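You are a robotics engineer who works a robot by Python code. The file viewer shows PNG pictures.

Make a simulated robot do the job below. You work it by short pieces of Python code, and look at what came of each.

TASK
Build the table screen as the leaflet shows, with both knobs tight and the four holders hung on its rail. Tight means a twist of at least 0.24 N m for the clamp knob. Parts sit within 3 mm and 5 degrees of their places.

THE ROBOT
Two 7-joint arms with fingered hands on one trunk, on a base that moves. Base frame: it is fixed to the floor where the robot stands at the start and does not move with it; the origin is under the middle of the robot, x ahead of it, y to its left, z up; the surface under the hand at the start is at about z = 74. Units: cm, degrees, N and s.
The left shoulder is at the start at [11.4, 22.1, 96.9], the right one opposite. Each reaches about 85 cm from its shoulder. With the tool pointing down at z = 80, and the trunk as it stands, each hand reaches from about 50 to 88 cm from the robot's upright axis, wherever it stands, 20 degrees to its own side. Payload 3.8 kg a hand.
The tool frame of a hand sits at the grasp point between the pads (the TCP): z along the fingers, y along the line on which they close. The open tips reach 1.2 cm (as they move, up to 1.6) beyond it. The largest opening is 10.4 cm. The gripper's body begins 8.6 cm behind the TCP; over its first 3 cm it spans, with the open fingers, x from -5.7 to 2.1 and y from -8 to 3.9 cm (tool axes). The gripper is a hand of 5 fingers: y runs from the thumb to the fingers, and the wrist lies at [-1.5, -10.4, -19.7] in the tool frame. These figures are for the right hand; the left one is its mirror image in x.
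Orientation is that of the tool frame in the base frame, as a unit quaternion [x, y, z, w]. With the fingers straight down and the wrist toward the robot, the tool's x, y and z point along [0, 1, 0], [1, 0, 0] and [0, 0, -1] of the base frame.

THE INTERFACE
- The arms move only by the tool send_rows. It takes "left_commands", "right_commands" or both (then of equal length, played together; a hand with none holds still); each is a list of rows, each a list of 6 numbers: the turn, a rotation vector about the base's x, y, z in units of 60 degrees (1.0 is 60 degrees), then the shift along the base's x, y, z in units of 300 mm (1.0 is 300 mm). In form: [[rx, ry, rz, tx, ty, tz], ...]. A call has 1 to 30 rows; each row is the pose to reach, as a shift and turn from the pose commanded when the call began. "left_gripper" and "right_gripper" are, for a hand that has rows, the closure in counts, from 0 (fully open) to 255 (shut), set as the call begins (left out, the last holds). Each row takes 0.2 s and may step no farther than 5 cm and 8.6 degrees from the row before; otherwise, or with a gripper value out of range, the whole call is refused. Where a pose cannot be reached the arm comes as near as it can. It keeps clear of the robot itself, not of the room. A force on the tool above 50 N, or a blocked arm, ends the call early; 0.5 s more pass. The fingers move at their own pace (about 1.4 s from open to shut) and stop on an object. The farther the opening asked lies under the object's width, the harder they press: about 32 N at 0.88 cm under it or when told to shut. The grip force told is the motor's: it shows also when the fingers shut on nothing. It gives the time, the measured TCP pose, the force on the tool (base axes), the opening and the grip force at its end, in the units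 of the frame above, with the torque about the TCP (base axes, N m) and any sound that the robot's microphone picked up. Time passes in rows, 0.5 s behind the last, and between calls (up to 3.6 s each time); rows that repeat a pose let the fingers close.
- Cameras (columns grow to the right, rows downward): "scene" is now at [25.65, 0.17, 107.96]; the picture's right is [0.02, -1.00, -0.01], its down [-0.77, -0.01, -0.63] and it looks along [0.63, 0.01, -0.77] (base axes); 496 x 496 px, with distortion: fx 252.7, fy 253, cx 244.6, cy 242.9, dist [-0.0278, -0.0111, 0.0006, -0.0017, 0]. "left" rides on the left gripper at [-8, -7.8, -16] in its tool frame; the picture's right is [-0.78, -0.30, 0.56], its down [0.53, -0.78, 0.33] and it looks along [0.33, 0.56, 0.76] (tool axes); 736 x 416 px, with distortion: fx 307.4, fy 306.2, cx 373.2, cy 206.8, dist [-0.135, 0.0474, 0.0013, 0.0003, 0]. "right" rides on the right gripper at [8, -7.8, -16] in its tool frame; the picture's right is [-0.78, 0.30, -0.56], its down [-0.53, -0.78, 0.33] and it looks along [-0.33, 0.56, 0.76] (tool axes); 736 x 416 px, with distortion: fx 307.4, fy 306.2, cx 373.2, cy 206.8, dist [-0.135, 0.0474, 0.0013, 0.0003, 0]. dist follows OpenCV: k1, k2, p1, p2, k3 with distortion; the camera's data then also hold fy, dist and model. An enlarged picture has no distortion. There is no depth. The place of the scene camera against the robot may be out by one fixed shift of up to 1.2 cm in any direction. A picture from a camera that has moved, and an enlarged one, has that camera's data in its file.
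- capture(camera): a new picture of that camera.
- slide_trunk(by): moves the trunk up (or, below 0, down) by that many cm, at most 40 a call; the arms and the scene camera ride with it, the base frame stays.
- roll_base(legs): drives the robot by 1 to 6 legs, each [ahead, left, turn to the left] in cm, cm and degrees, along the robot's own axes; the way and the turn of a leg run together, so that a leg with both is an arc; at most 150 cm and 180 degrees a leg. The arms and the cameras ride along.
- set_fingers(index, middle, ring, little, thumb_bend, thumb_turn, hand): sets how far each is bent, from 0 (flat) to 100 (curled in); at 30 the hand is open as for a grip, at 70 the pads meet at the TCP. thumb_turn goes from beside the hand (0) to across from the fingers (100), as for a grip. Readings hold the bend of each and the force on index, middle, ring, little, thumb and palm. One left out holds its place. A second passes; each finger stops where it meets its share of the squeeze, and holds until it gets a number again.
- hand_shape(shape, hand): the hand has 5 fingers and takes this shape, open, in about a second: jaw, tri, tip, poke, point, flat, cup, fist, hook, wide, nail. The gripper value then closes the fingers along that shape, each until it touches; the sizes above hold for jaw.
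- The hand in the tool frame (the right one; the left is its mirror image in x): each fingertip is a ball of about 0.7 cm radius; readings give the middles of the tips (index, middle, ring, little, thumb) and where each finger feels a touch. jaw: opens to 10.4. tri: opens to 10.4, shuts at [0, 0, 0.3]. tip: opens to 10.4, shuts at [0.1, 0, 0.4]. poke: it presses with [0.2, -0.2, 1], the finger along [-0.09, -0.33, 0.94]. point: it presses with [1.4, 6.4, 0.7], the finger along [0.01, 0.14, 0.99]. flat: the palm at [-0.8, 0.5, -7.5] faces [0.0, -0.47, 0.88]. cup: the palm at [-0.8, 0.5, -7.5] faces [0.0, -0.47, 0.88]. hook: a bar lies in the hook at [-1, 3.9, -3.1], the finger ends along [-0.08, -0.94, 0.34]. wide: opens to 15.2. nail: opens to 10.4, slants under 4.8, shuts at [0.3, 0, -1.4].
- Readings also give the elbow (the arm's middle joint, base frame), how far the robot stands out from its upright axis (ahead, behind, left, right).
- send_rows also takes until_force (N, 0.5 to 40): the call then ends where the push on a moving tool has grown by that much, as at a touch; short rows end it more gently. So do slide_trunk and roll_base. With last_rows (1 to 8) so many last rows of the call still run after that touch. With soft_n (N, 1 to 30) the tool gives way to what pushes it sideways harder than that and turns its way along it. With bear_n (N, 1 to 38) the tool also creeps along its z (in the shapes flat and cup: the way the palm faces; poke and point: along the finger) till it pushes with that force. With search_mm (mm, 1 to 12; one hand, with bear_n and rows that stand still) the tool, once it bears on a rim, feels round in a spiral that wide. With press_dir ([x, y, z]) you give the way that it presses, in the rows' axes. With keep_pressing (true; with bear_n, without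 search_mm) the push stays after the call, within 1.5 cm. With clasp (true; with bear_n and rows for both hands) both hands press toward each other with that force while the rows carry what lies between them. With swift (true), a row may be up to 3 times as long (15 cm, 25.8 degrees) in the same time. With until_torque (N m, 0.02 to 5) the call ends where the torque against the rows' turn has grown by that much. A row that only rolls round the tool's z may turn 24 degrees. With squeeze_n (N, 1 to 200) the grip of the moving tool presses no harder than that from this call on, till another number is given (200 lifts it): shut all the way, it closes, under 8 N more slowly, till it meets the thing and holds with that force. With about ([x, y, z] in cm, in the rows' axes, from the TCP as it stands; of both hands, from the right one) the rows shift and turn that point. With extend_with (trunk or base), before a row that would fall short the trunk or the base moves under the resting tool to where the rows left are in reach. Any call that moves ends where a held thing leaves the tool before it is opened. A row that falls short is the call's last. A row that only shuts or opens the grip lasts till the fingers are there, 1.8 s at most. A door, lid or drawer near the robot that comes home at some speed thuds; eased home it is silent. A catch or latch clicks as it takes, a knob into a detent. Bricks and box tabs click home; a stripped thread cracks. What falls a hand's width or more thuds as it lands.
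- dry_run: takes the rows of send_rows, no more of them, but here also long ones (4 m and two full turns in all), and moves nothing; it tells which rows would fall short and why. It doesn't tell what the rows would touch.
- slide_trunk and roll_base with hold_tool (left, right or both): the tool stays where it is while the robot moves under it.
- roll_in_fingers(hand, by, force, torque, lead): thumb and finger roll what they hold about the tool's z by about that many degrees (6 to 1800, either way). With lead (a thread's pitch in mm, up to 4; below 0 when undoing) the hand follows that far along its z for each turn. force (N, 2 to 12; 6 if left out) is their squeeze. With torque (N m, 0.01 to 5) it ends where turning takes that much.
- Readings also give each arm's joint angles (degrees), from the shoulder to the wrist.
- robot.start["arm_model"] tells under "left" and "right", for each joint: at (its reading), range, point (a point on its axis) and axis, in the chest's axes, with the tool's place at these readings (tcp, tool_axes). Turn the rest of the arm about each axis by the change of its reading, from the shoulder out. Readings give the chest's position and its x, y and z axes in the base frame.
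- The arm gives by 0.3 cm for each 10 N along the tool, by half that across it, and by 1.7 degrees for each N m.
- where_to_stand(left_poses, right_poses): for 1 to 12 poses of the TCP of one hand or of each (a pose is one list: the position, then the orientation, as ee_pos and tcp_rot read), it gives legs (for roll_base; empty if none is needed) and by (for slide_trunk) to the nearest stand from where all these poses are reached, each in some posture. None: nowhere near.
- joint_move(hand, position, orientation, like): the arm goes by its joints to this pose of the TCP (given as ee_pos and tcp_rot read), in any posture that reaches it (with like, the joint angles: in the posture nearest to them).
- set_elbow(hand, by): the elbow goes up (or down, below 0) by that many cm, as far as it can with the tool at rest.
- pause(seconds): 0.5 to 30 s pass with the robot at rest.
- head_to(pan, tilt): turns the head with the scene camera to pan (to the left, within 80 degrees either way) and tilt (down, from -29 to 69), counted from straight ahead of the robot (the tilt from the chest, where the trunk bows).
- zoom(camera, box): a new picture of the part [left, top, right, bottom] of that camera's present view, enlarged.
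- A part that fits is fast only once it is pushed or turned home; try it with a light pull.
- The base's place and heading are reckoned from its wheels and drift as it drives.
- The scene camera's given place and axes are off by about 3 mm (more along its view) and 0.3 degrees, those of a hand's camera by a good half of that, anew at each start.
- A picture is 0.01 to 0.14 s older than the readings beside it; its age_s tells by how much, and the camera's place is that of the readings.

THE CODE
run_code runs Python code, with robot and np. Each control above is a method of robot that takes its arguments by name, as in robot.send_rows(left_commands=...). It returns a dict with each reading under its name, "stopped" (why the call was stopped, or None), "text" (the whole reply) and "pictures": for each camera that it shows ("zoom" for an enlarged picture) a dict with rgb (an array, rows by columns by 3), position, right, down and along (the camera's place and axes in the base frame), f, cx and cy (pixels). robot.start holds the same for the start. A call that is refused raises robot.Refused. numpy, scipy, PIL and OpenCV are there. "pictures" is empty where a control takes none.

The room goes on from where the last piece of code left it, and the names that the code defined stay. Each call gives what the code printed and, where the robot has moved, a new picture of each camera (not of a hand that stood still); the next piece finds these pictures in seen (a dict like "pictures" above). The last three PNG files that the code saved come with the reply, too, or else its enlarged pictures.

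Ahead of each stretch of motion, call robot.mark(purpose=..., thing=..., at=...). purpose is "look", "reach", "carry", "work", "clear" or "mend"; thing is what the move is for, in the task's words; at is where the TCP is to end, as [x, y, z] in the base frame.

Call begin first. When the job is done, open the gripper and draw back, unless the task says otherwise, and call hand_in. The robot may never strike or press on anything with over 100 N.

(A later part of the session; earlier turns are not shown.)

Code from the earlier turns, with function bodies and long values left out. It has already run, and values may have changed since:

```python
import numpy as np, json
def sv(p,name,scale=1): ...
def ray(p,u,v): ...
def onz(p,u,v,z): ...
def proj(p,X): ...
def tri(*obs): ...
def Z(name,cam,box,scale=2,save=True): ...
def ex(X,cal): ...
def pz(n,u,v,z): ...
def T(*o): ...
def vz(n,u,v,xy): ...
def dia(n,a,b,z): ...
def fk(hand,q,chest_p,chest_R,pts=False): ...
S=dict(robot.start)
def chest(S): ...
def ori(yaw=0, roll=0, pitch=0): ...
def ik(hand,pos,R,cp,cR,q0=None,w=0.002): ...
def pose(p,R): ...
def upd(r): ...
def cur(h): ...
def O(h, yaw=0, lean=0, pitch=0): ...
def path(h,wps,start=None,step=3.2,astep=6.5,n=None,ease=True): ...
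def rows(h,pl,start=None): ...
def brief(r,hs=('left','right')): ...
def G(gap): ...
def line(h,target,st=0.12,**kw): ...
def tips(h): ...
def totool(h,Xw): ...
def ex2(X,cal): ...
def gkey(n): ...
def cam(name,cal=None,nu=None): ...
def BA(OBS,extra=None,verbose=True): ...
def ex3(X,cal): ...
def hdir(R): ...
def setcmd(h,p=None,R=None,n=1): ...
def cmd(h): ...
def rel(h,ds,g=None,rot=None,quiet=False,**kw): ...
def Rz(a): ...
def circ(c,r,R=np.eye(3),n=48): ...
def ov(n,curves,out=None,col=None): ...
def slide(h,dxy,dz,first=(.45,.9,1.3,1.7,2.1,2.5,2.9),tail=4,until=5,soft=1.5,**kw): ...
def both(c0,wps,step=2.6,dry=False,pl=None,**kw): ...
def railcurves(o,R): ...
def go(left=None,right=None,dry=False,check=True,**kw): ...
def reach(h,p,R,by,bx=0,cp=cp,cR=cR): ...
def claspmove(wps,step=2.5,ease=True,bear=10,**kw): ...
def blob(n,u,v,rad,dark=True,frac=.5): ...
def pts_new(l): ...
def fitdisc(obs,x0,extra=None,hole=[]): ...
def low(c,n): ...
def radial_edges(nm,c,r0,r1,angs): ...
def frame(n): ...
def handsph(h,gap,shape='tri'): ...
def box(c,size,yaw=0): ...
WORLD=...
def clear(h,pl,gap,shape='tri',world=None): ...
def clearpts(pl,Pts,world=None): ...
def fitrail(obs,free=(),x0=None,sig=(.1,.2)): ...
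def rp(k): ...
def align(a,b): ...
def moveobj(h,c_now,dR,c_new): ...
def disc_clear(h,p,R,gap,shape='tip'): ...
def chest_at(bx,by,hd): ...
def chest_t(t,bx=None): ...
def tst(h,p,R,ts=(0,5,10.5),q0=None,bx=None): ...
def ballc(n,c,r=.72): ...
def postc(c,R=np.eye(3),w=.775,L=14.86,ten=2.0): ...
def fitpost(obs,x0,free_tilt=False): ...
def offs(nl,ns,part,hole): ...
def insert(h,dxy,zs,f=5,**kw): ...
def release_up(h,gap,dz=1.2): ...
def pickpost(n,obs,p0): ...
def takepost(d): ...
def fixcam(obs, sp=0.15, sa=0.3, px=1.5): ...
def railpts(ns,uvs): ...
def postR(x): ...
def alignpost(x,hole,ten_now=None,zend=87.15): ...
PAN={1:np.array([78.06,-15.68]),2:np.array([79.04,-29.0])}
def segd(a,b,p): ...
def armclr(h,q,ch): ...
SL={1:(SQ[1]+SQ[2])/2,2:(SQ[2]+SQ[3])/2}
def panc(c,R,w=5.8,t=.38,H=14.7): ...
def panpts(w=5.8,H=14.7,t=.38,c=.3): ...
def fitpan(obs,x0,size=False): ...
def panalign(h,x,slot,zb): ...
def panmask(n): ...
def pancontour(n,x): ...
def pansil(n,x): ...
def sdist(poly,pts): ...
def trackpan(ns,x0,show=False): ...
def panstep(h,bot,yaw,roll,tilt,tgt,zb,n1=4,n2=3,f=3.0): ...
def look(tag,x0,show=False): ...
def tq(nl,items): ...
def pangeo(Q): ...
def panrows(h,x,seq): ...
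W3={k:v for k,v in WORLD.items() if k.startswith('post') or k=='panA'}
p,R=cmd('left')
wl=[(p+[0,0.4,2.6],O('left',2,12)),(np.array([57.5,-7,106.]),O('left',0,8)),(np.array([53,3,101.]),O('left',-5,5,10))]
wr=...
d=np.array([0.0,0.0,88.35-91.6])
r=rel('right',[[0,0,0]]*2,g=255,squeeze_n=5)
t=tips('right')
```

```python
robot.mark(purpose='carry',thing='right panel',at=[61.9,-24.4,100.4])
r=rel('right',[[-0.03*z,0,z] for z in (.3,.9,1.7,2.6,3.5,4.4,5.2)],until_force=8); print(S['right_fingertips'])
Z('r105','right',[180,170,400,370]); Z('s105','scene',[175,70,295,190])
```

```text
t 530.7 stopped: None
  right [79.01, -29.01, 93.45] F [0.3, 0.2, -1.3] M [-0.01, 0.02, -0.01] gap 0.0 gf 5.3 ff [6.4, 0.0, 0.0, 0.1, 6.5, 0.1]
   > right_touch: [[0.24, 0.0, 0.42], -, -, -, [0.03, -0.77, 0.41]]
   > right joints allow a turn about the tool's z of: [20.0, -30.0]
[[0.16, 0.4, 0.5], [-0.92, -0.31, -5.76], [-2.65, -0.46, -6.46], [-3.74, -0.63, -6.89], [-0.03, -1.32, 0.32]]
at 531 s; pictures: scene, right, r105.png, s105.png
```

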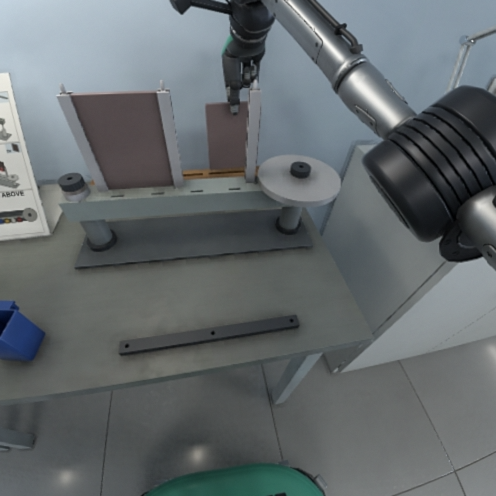

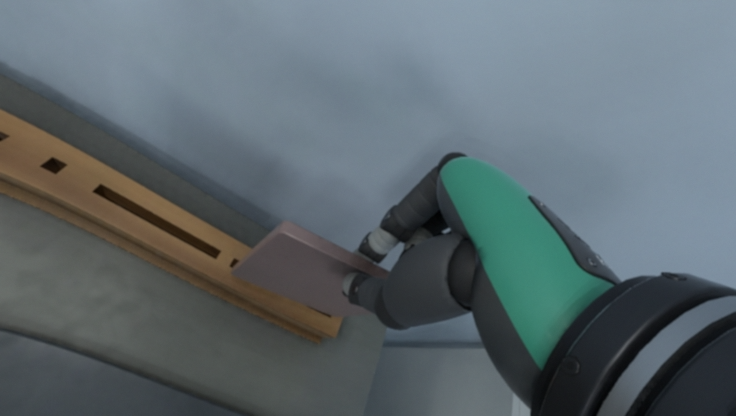

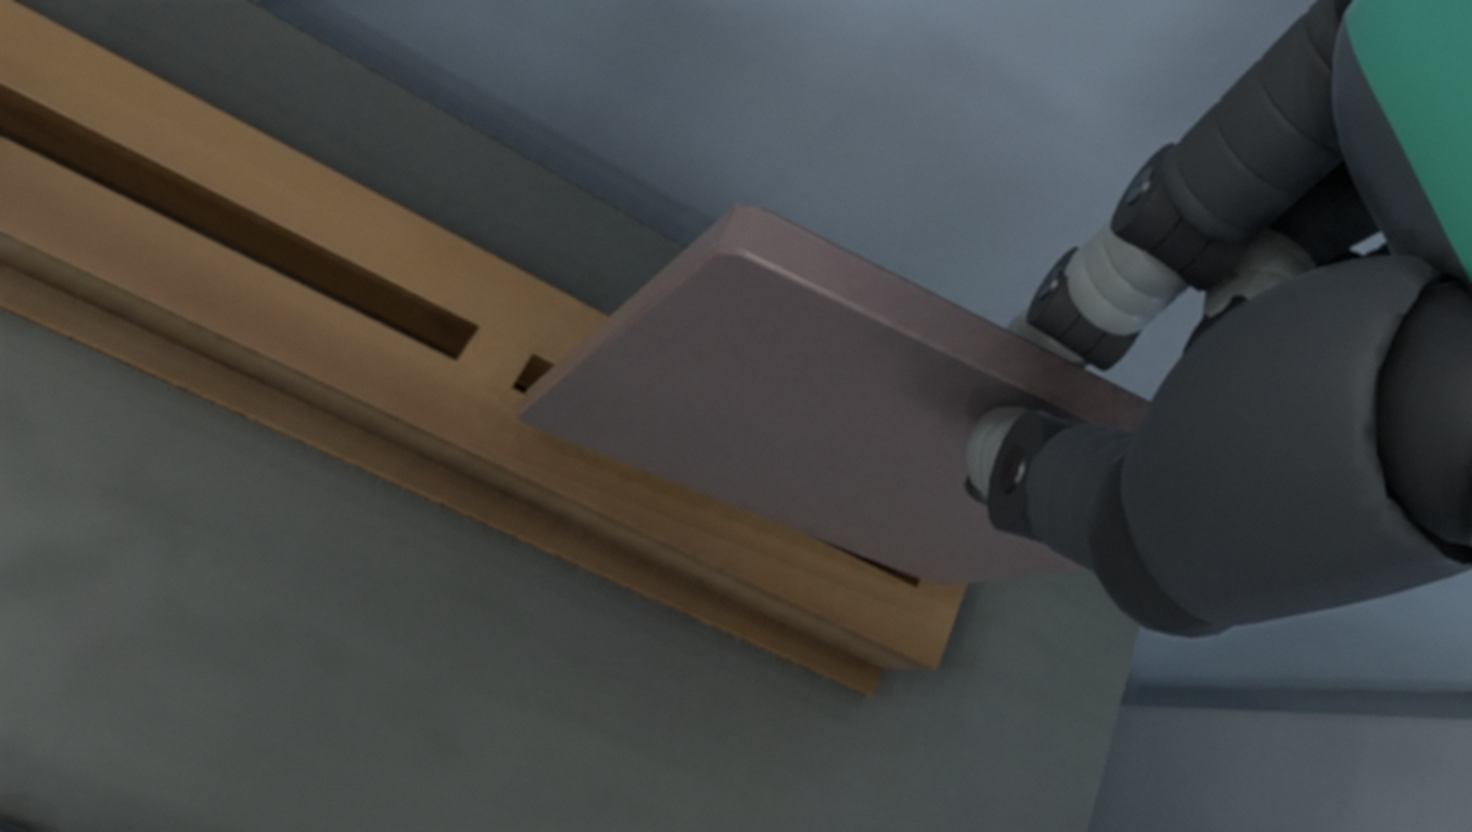

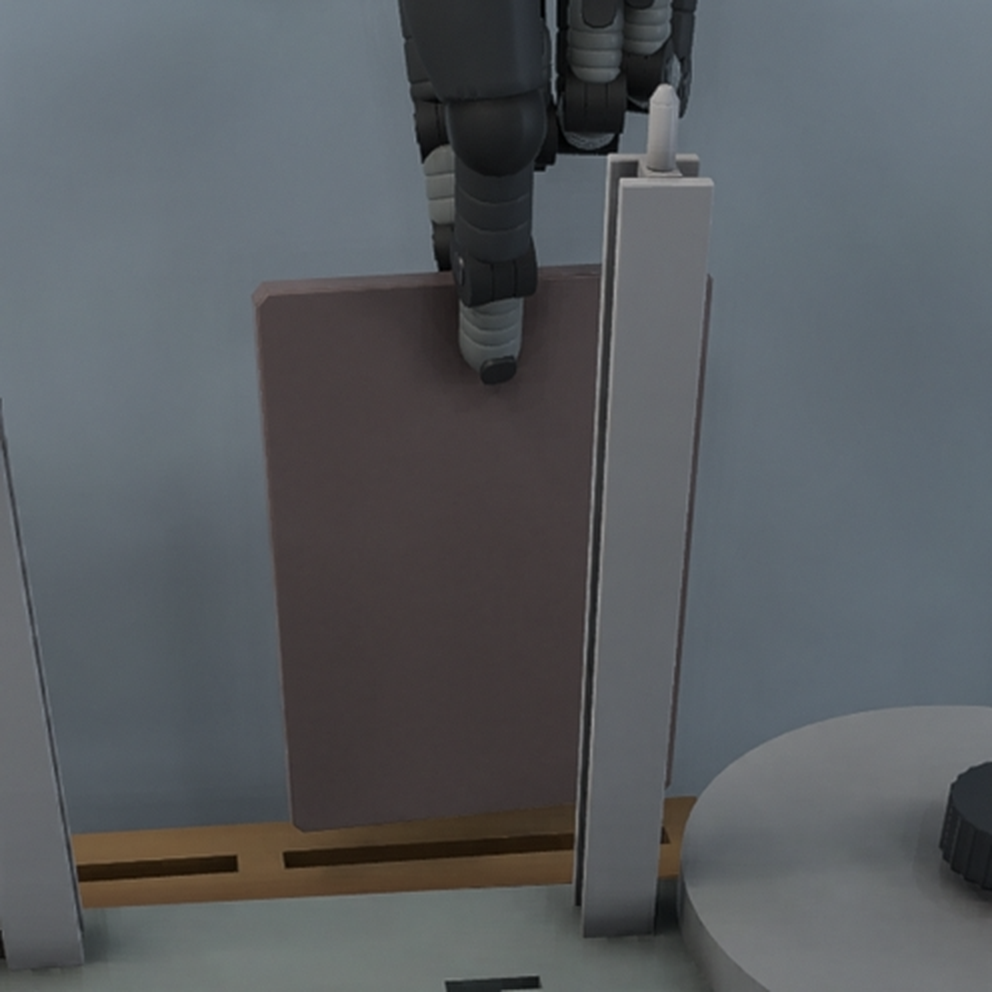

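```python
obs=[('r105',k,uv) for k,uv in dict(TLa=(742,252),TLb=(717,252),kTLa=(761,207),kTLb=(737,205),BLb=(520,414),BRb=(935,585)).items()]+[('s105',k,uv) for k,uv in dict(TLa=(266,296),TLb=(256,307),kTLa=(263,282),BLb=(292,823),BLa=(302,832),TRb=(711,283),BRb=(669,785)).items()]
x,e=fitpan(obs,[78.5,-29,94.6,6,0,0],False); print(x.round(2),e)
pn,Rn,_,_=panalign('right',x,SL[2],103.7)
wp=[(np.array([77.3,-28.5,100.5]),O('right',3)),(np.array([70.8,-26.2,111.8]),Rn),(np.array([66.3,-24.9,pn[2]+.1]),Rn),(pn,Rn)]
print(clear('right',path('right',wp),.7,'tip',W3))
r=go(right=wp,step=2.4,squeeze_n=4); print(S['right_fingertips'])
Z('r106','right',[165,170,345,340]); Z('s106','scene',[135,0,275,140])
```

```text
[ 78.58 -29.21  94.4    8.17   0.22  -0.08   5.82  14.73   0.35   0.28] [-2.2 -1.2 -2.6 -4.9 -1.6  0.6 -2.6 -0.8 -7.6 -1.5  5.8 -1.   5.9 -2.6
  5.2 -0.7  4.4  0.9  1.7 -0.5  1.6 -2.   4.3  2.2  1.6  0.5]
bottom [ 78.6  -29.15  79.67] dp [-16.64   4.74  24.03] rot [-0.22  0.09 -5.8 ]
{}
t 534.8 stopped: None
  right [62.35, -24.32, 117.43] F [0.3, 0.6, -0.8] M [0.02, 0.0, -0.03] gap 0.0 gf 4.3 ff [5.8, 0.0, 0.0, 0.1, 6.0, 0.1]
   > right_touch: [[0.13, -0.11, 0.47], -, -, -, [0.09, -0.83, 0.3]]
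   > right joints allow a turn about the tool's z of: [40.0, -70.0]
  err right [-0.015 -0.052 -0.048] 0.09 q [136.6, 6.7, -64.6, 52.9, 66.2, -105.1, 43.4]
[[0.16, 0.4, 0.5], [-0.91, -0.35, -5.51], [-2.45, -0.5, -6.27], [-3.74, -0.63, -6.89], [0.06, -1.44, 0.32]]
at 535 s; pictures: scene, right, r106.png, s106.png
```

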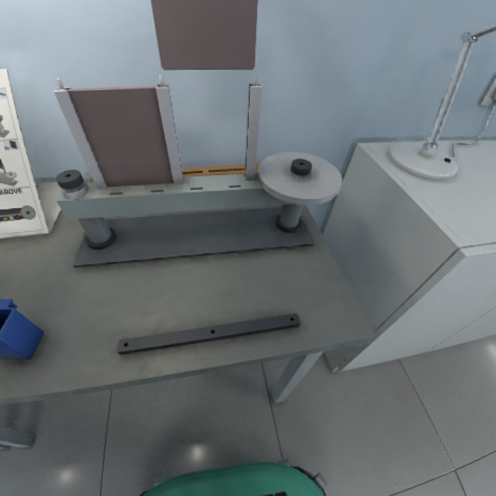

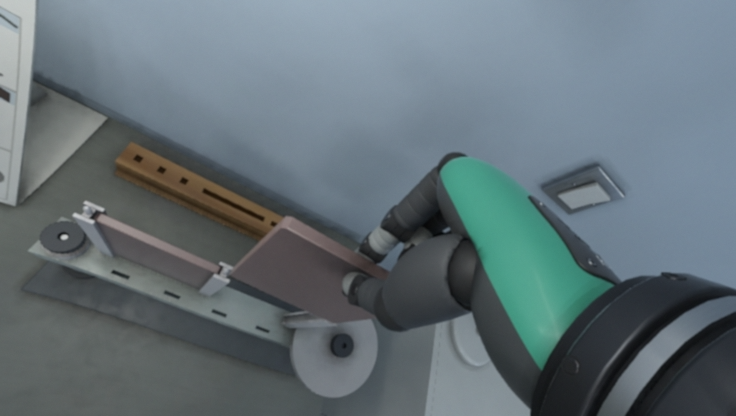

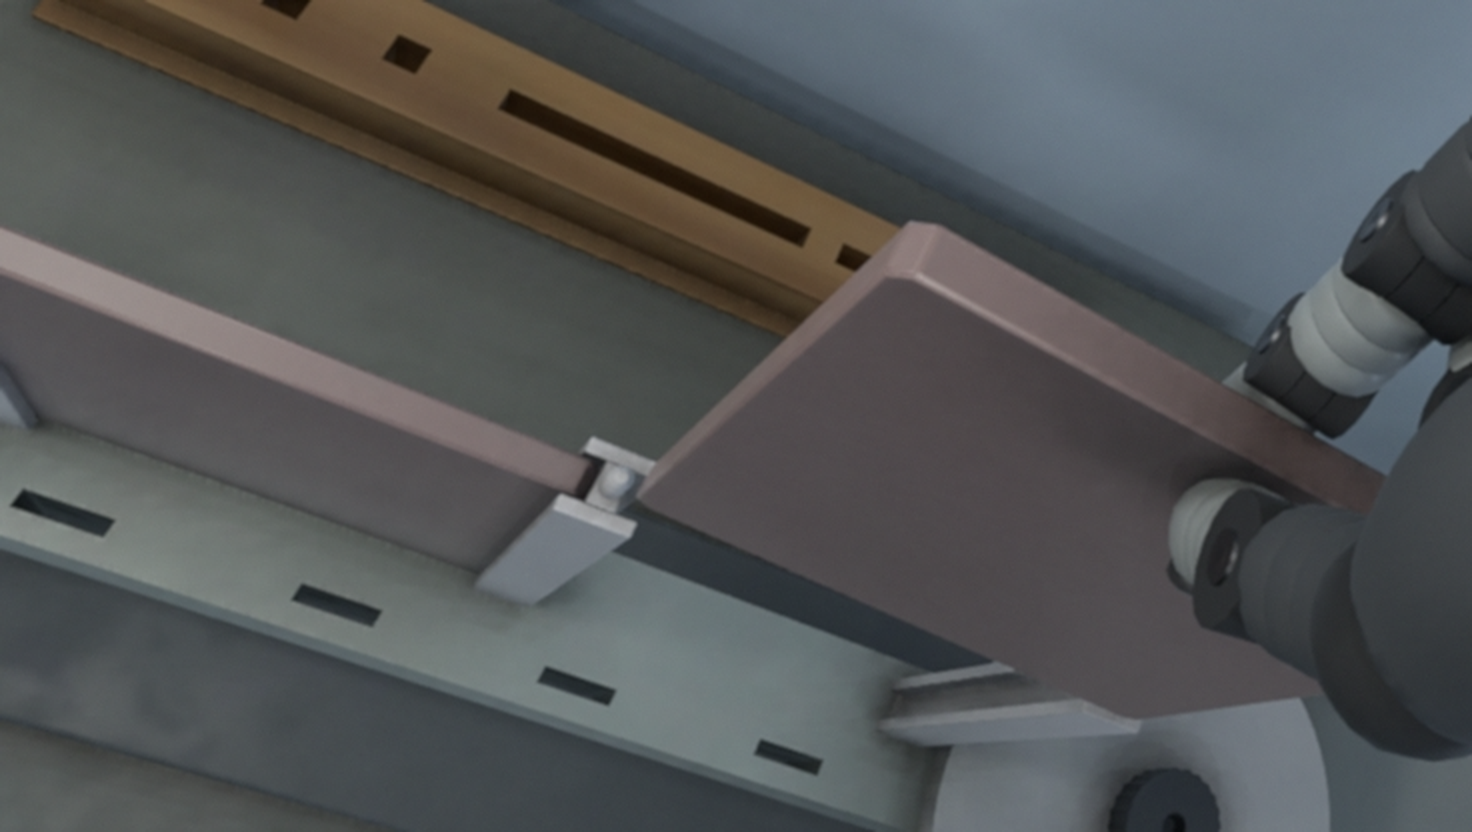

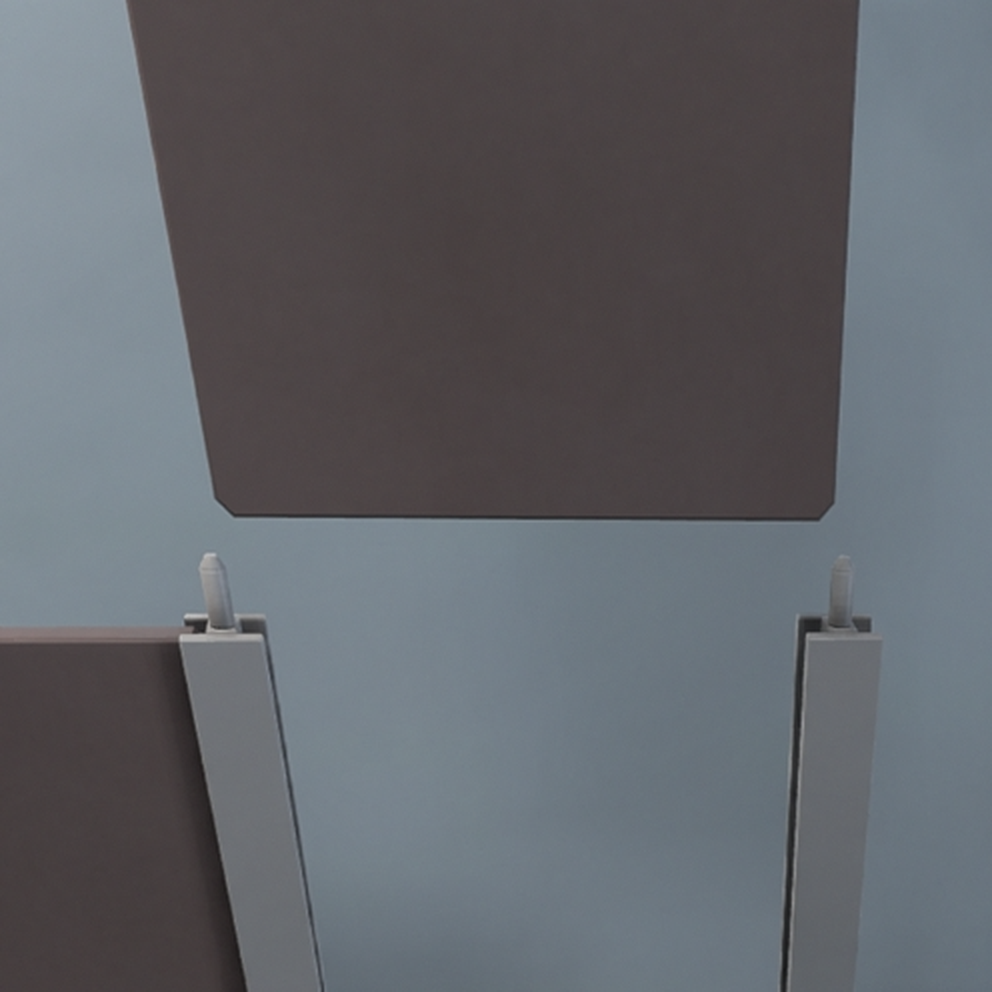

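```python
Z('r107','right',[210,245,350,335]); Z('s107a','scene',[140,52,190,102]); Z('s107b','scene',[225,52,275,102])
```

```text
at 535 s; pictures: r107.png, s107a.png, s107b.png
```

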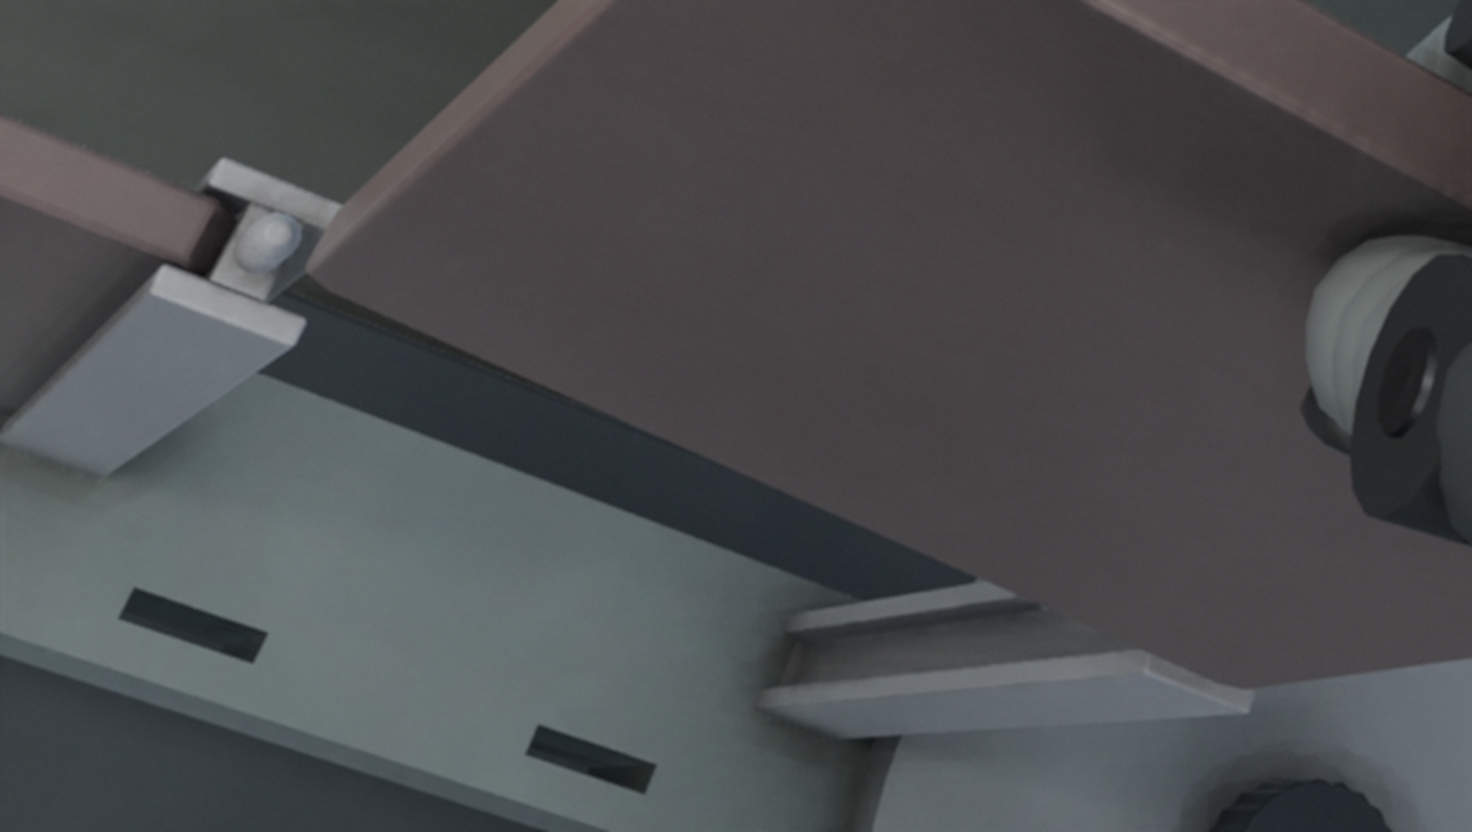

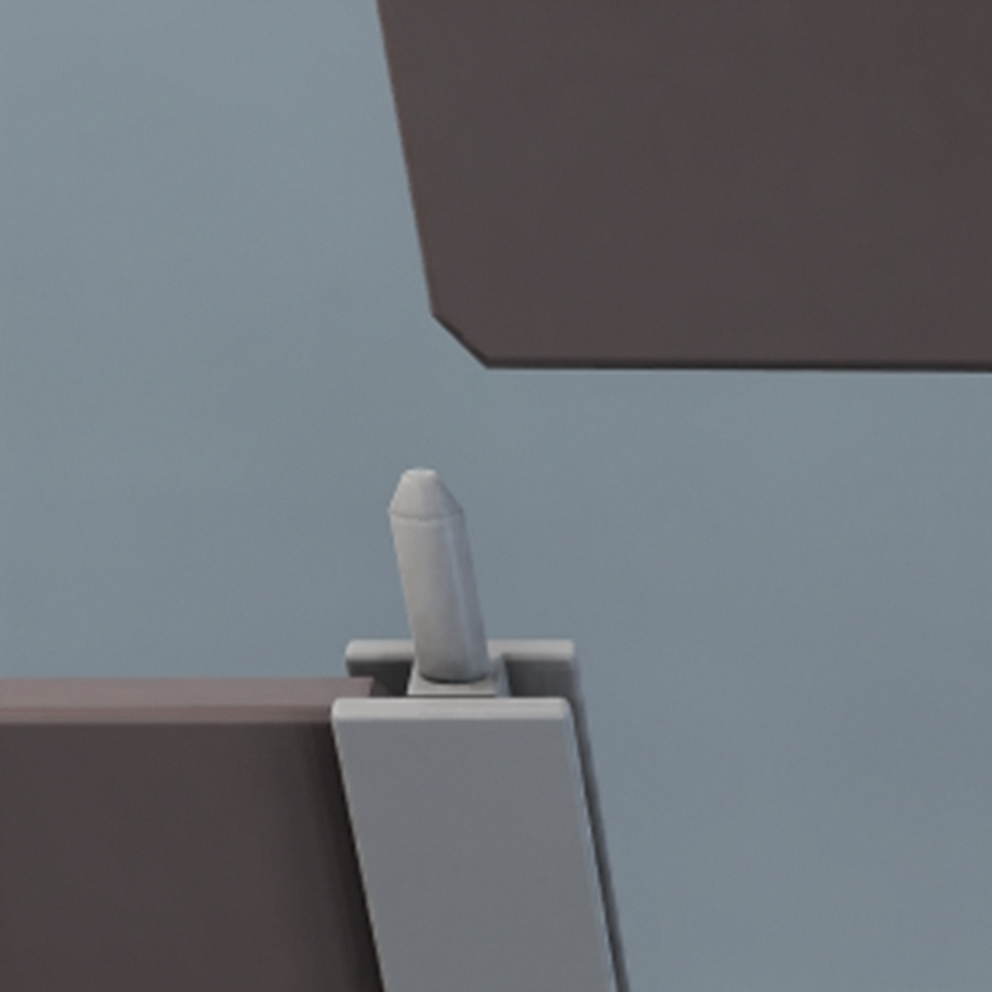

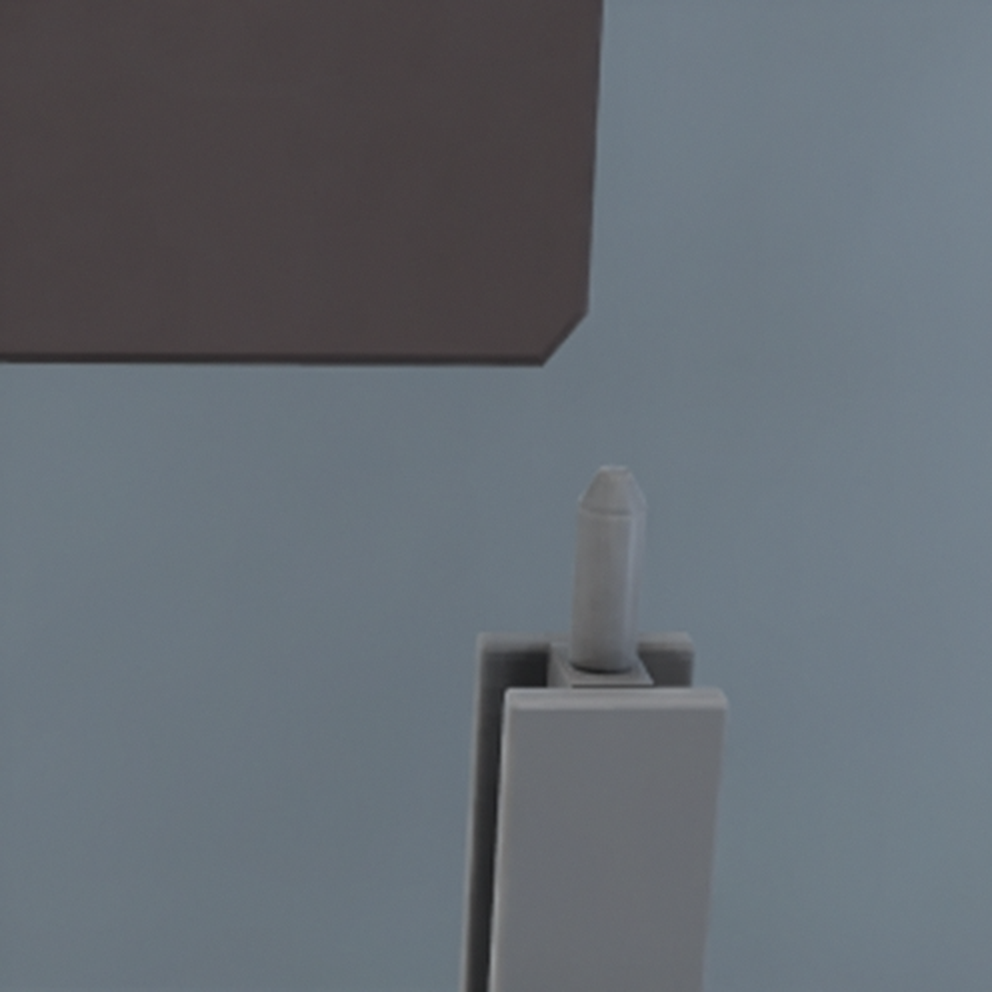

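```python
Q=tq('r107',(('p2FL',(151,292),'s107a',(333,717)),('p2FR',(296,346),'s107a',(567,717)),('p2BL',(222,158),'s107a',(347,643)),('p3FL',(1140,672),'s107b',(505,709)),('p3FR',(1249,713),'s107b',(727,709)),
 ('BLb',(307,270),'s107a',(434,315)),('BLa',(324,286),'s107a',(486,367)),('BRa',(1228,684),'s107b',(543,365)),('BRb',(1250,688),'s107b',(587,313))))
bot,yaw,roll=pangeo(Q)
def grooves(Q,a,b):
    ca=(Q[a+'FL']+Q[a+'FR'])/2+Rz(2.4)@[.77,0,0]; cb=(Q[b+'FL']+Q[b+'FR'])/2+Rz(2.4)@[.77,0,0]
    yw=np.degrees(np.arctan2(cb[0]-ca[0],ca[1]-cb[1])); print('grooves',ca.round(2),cb.round(2),'yaw',round(yw,2),'span',round(np.linalg.norm(cb-ca),2)); return (ca+cb)/2,yw
tgt,gy=grooves(Q,'p2','p3')
obs=[('r107','BLb',(307,270)),('r107','BLa',(324,286)),('r107','BRa',(1228,684)),('s107a','BLb',(434,315)),('s107a','BLa',(486,367)),('s107b','BRa',(543,365)),('s107b','BRb',(587,313))]+[('r106',k,uv) for k,uv in dict(TLa=(917,276),TLb=(888,276),kTLa=(939,226),kTLb=(910,222)).items()]
x,e=fitpan(obs,[62,-24.4,118.4,0,0,0],False); print(x.round(2),e)
assert abs(yaw-gy)<6 and np.linalg.norm((tgt-bot)[:2])<.8
r=panstep('right',bot,yaw-(gy-2.43),roll,x[5]*.7,tgt,101.95,n1=4)
Z('r108','right',[210,245,350,335]); Z('s108a','scene',[140,52,190,102]); Z('s108b','scene',[225,52,275,102])
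```

```text
p2FL [ 60.86 -17.48 101.56] [0.02, 0.02]
p2FR [ 60.94 -19.05 101.56] [0.03, 0.03]
p2BL [ 62.42 -17.39 101.58] [0.02, 0.02]
p3FL [ 61.35 -29.87 101.56] [0.04, 0.04]
p3FR [ 61.42 -31.49 101.56] [0.05, 0.05]
BLb [ 61.24 -18.56 103.81] [0.02, 0.02]
BLa [ 61.22 -18.83 103.53] [0.0, 0.0]
BRa [ 61.2  -30.02 103.68] [0.08, 0.08]
BRb [ 61.2  -30.25 103.95] [0.03, 0.03]
yaw -0.14 roll -0.72 bot [ 61.56 -24.42 103.6 ]
grooves [ 61.67 -18.23 101.56] [ 62.16 -30.65 101.56] yaw 2.25 span 12.42
[ 62.04 -24.27 118.31  -0.08  -0.52   1.93   5.82  14.73   0.35   0.28] [ -1.2   2.    2.    2.5 -13.6  -4.2   4.6  -2.2   4.7  -3.   -0.4  -1.2
  -0.9   1.3  -1.9  -0.5  -2.4  -4.6  -0.1   1.4  -0.    1.7]
d [ 0.03 -0.18 -0.49] rot [ 0.75 -1.34  2.38]
t 536.7 stopped: None
  right [62.27, -24.26, 115.86] F [-0.3, 0.1, 0.3] M [0.0, 0.05, 0.01] gap 0.0 gf 4.3 ff [4.8, 0.0, 0.1, 0.0, 4.8, 0.0]
   > right_touch: [[0.25, 0.02, 0.29], -, -, -, [0.04, -0.79, 0.35]]
   > right joints allow a turn about the tool's z of: [50.0, -80.0]
at 537 s; pictures: scene, right, r108.png, s108a.png, s108b.png
```

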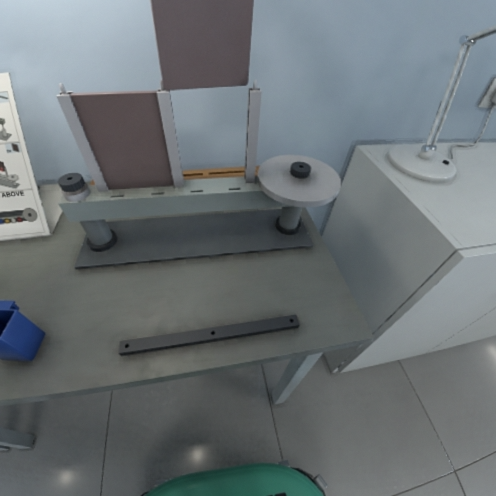

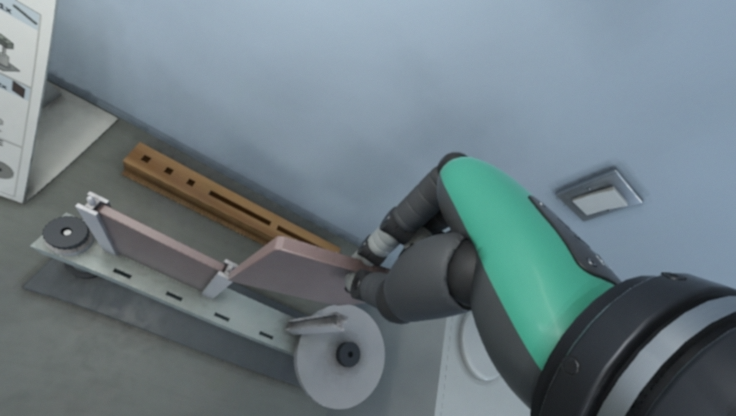

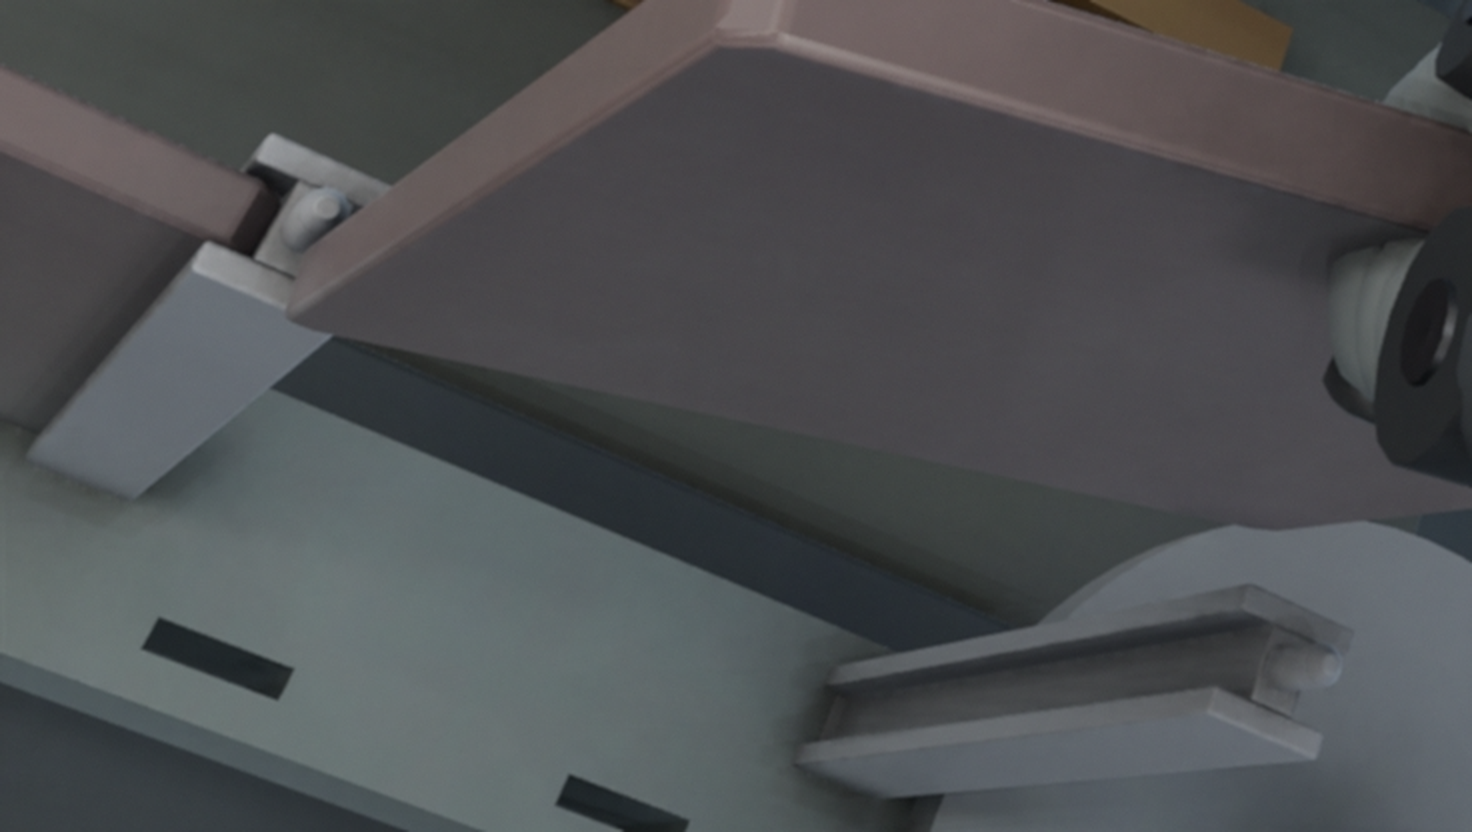

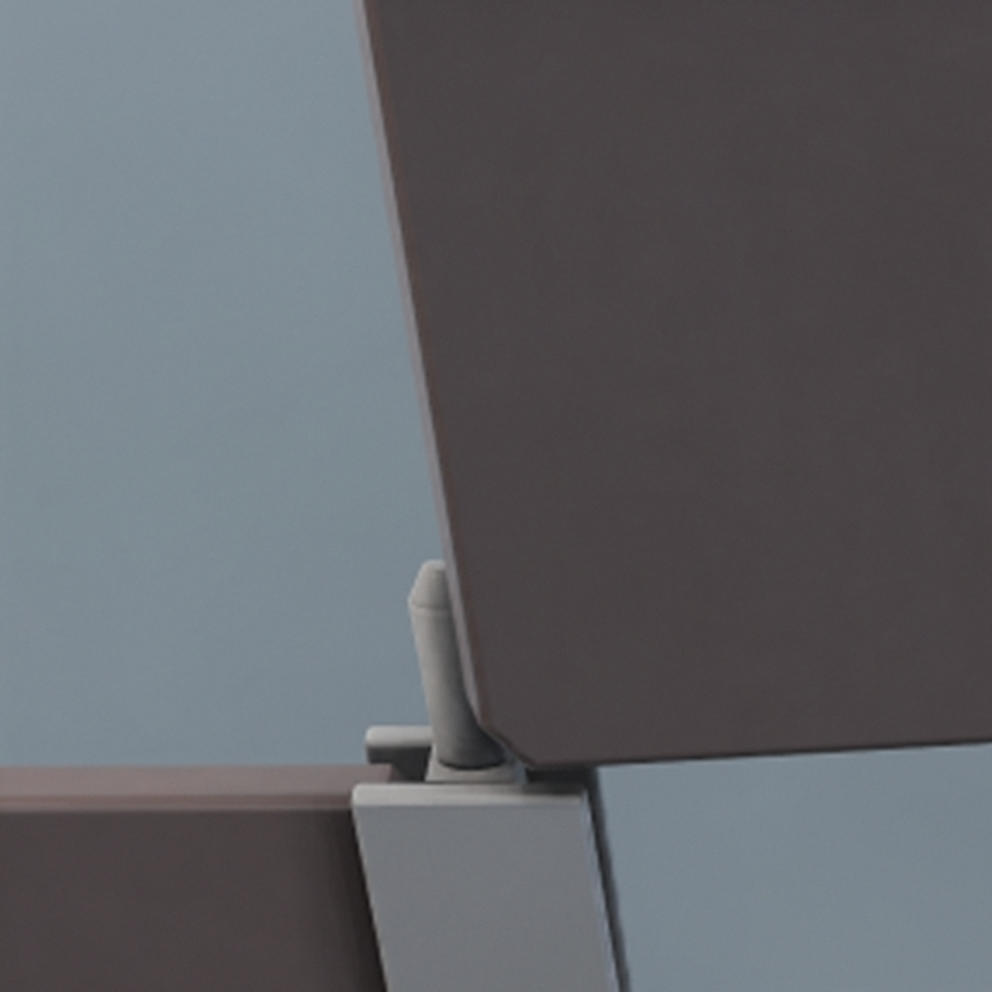

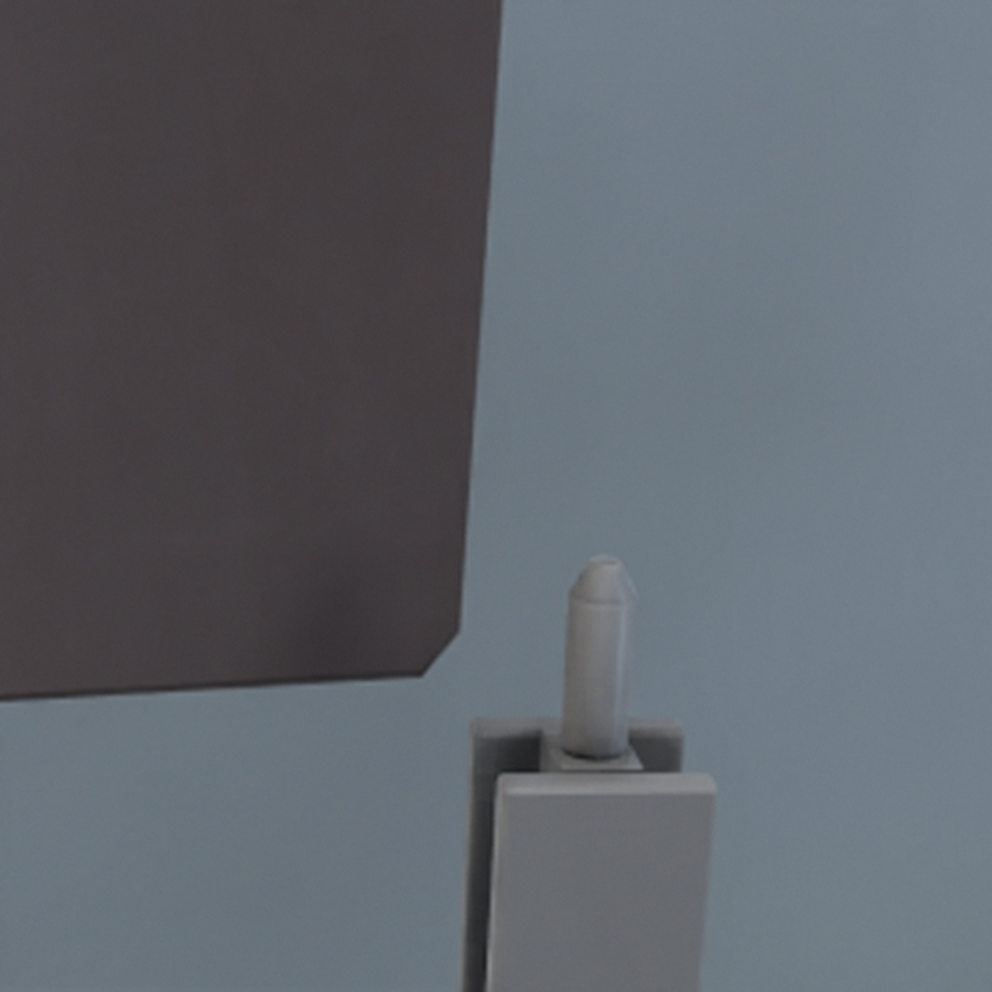

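```python
Q=tq('r108',(('p2FL',(193,270),'s108a',(353,806)),('p3FL',(1209,710),'s108b',(500,795)),('p3FR',(1316,757),'s108b',(716,795)),
 ('BLb',(286,316),'s108a',(480,727)),('BLa',(305,326),'s108a',(530,768)),('BRa',(1245,527),'s108b',(424,677)),('BRb',(1272,530),'s108b',(459,630))))
bot,yaw,roll=pangeo(Q); print(S['right_fingertips'][0],S['right_fingertips'][4])
robot.mark(purpose='mend',thing='right panel',at=[62.3,-24.4,115.9])
setcmd('right'); d=np.array([0,-0.15,0.05]); rv=np.array([0,0,-3.])
r=rel('right',[d*s for s in (.3,.6,1,1,1,1)],rot=[rv*s for s in (.3,.6,1,1,1,1)],squeeze_n=3)
print(S['right_fingertips'][0],S['right_fingertips'][4])
Z('r109','right',[210,245,350,335]); Z('s109a','scene',[140,62,190,112]); Z('s109b','scene',[225,62,275,112])
```

```text
p2FL [ 60.93 -17.48 101.54] [0.03, 0.03]
p3FL [ 61.43 -29.91 101.54] [0.04, 0.04]
p3FR [ 61.49 -31.49 101.53] [0.02, 0.02]
BLb [ 60.8  -18.46 102.08] [0.03, 0.03]
BLa [ 60.86 -18.72 101.81] [0.01, 0.01]
BRa [ 63.51 -29.53 101.68] [0.03, 0.03]
BRb [ 63.54 -29.77 101.97] [0.04, 0.04]
yaw 13.69 roll 0.58 bot [ 62.51 -24.04 101.74]
[0.16, 0.0, 0.24] [-0.09, -1.05, 0.44]
t 538.3 stopped: None
  right [62.13, -24.37, 115.84] F [-1.0, -0.3, -1.3] M [0.01, -0.01, 0.01] gap 0.0 gf 3.0 ff [4.7, 0.0, 0.0, 0.0, 4.7, 0.0]
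   > left_mean force: [0.06, -0.25, -0.01]
   > right_mean force: [-0.03, -0.29, -0.84]
   > right_touch: [[0.15, 0.16, 0.41], -, -, -, [-0.03, -0.65, 0.41]]
   > right joints allow a turn about the tool's z of: [50.0, -80.0]
[0.21, 0.21, 0.38] [-0.08, -0.87, 0.41]
at 538 s; pictures: scene, r109.png, s109a.png, s109b.png
```

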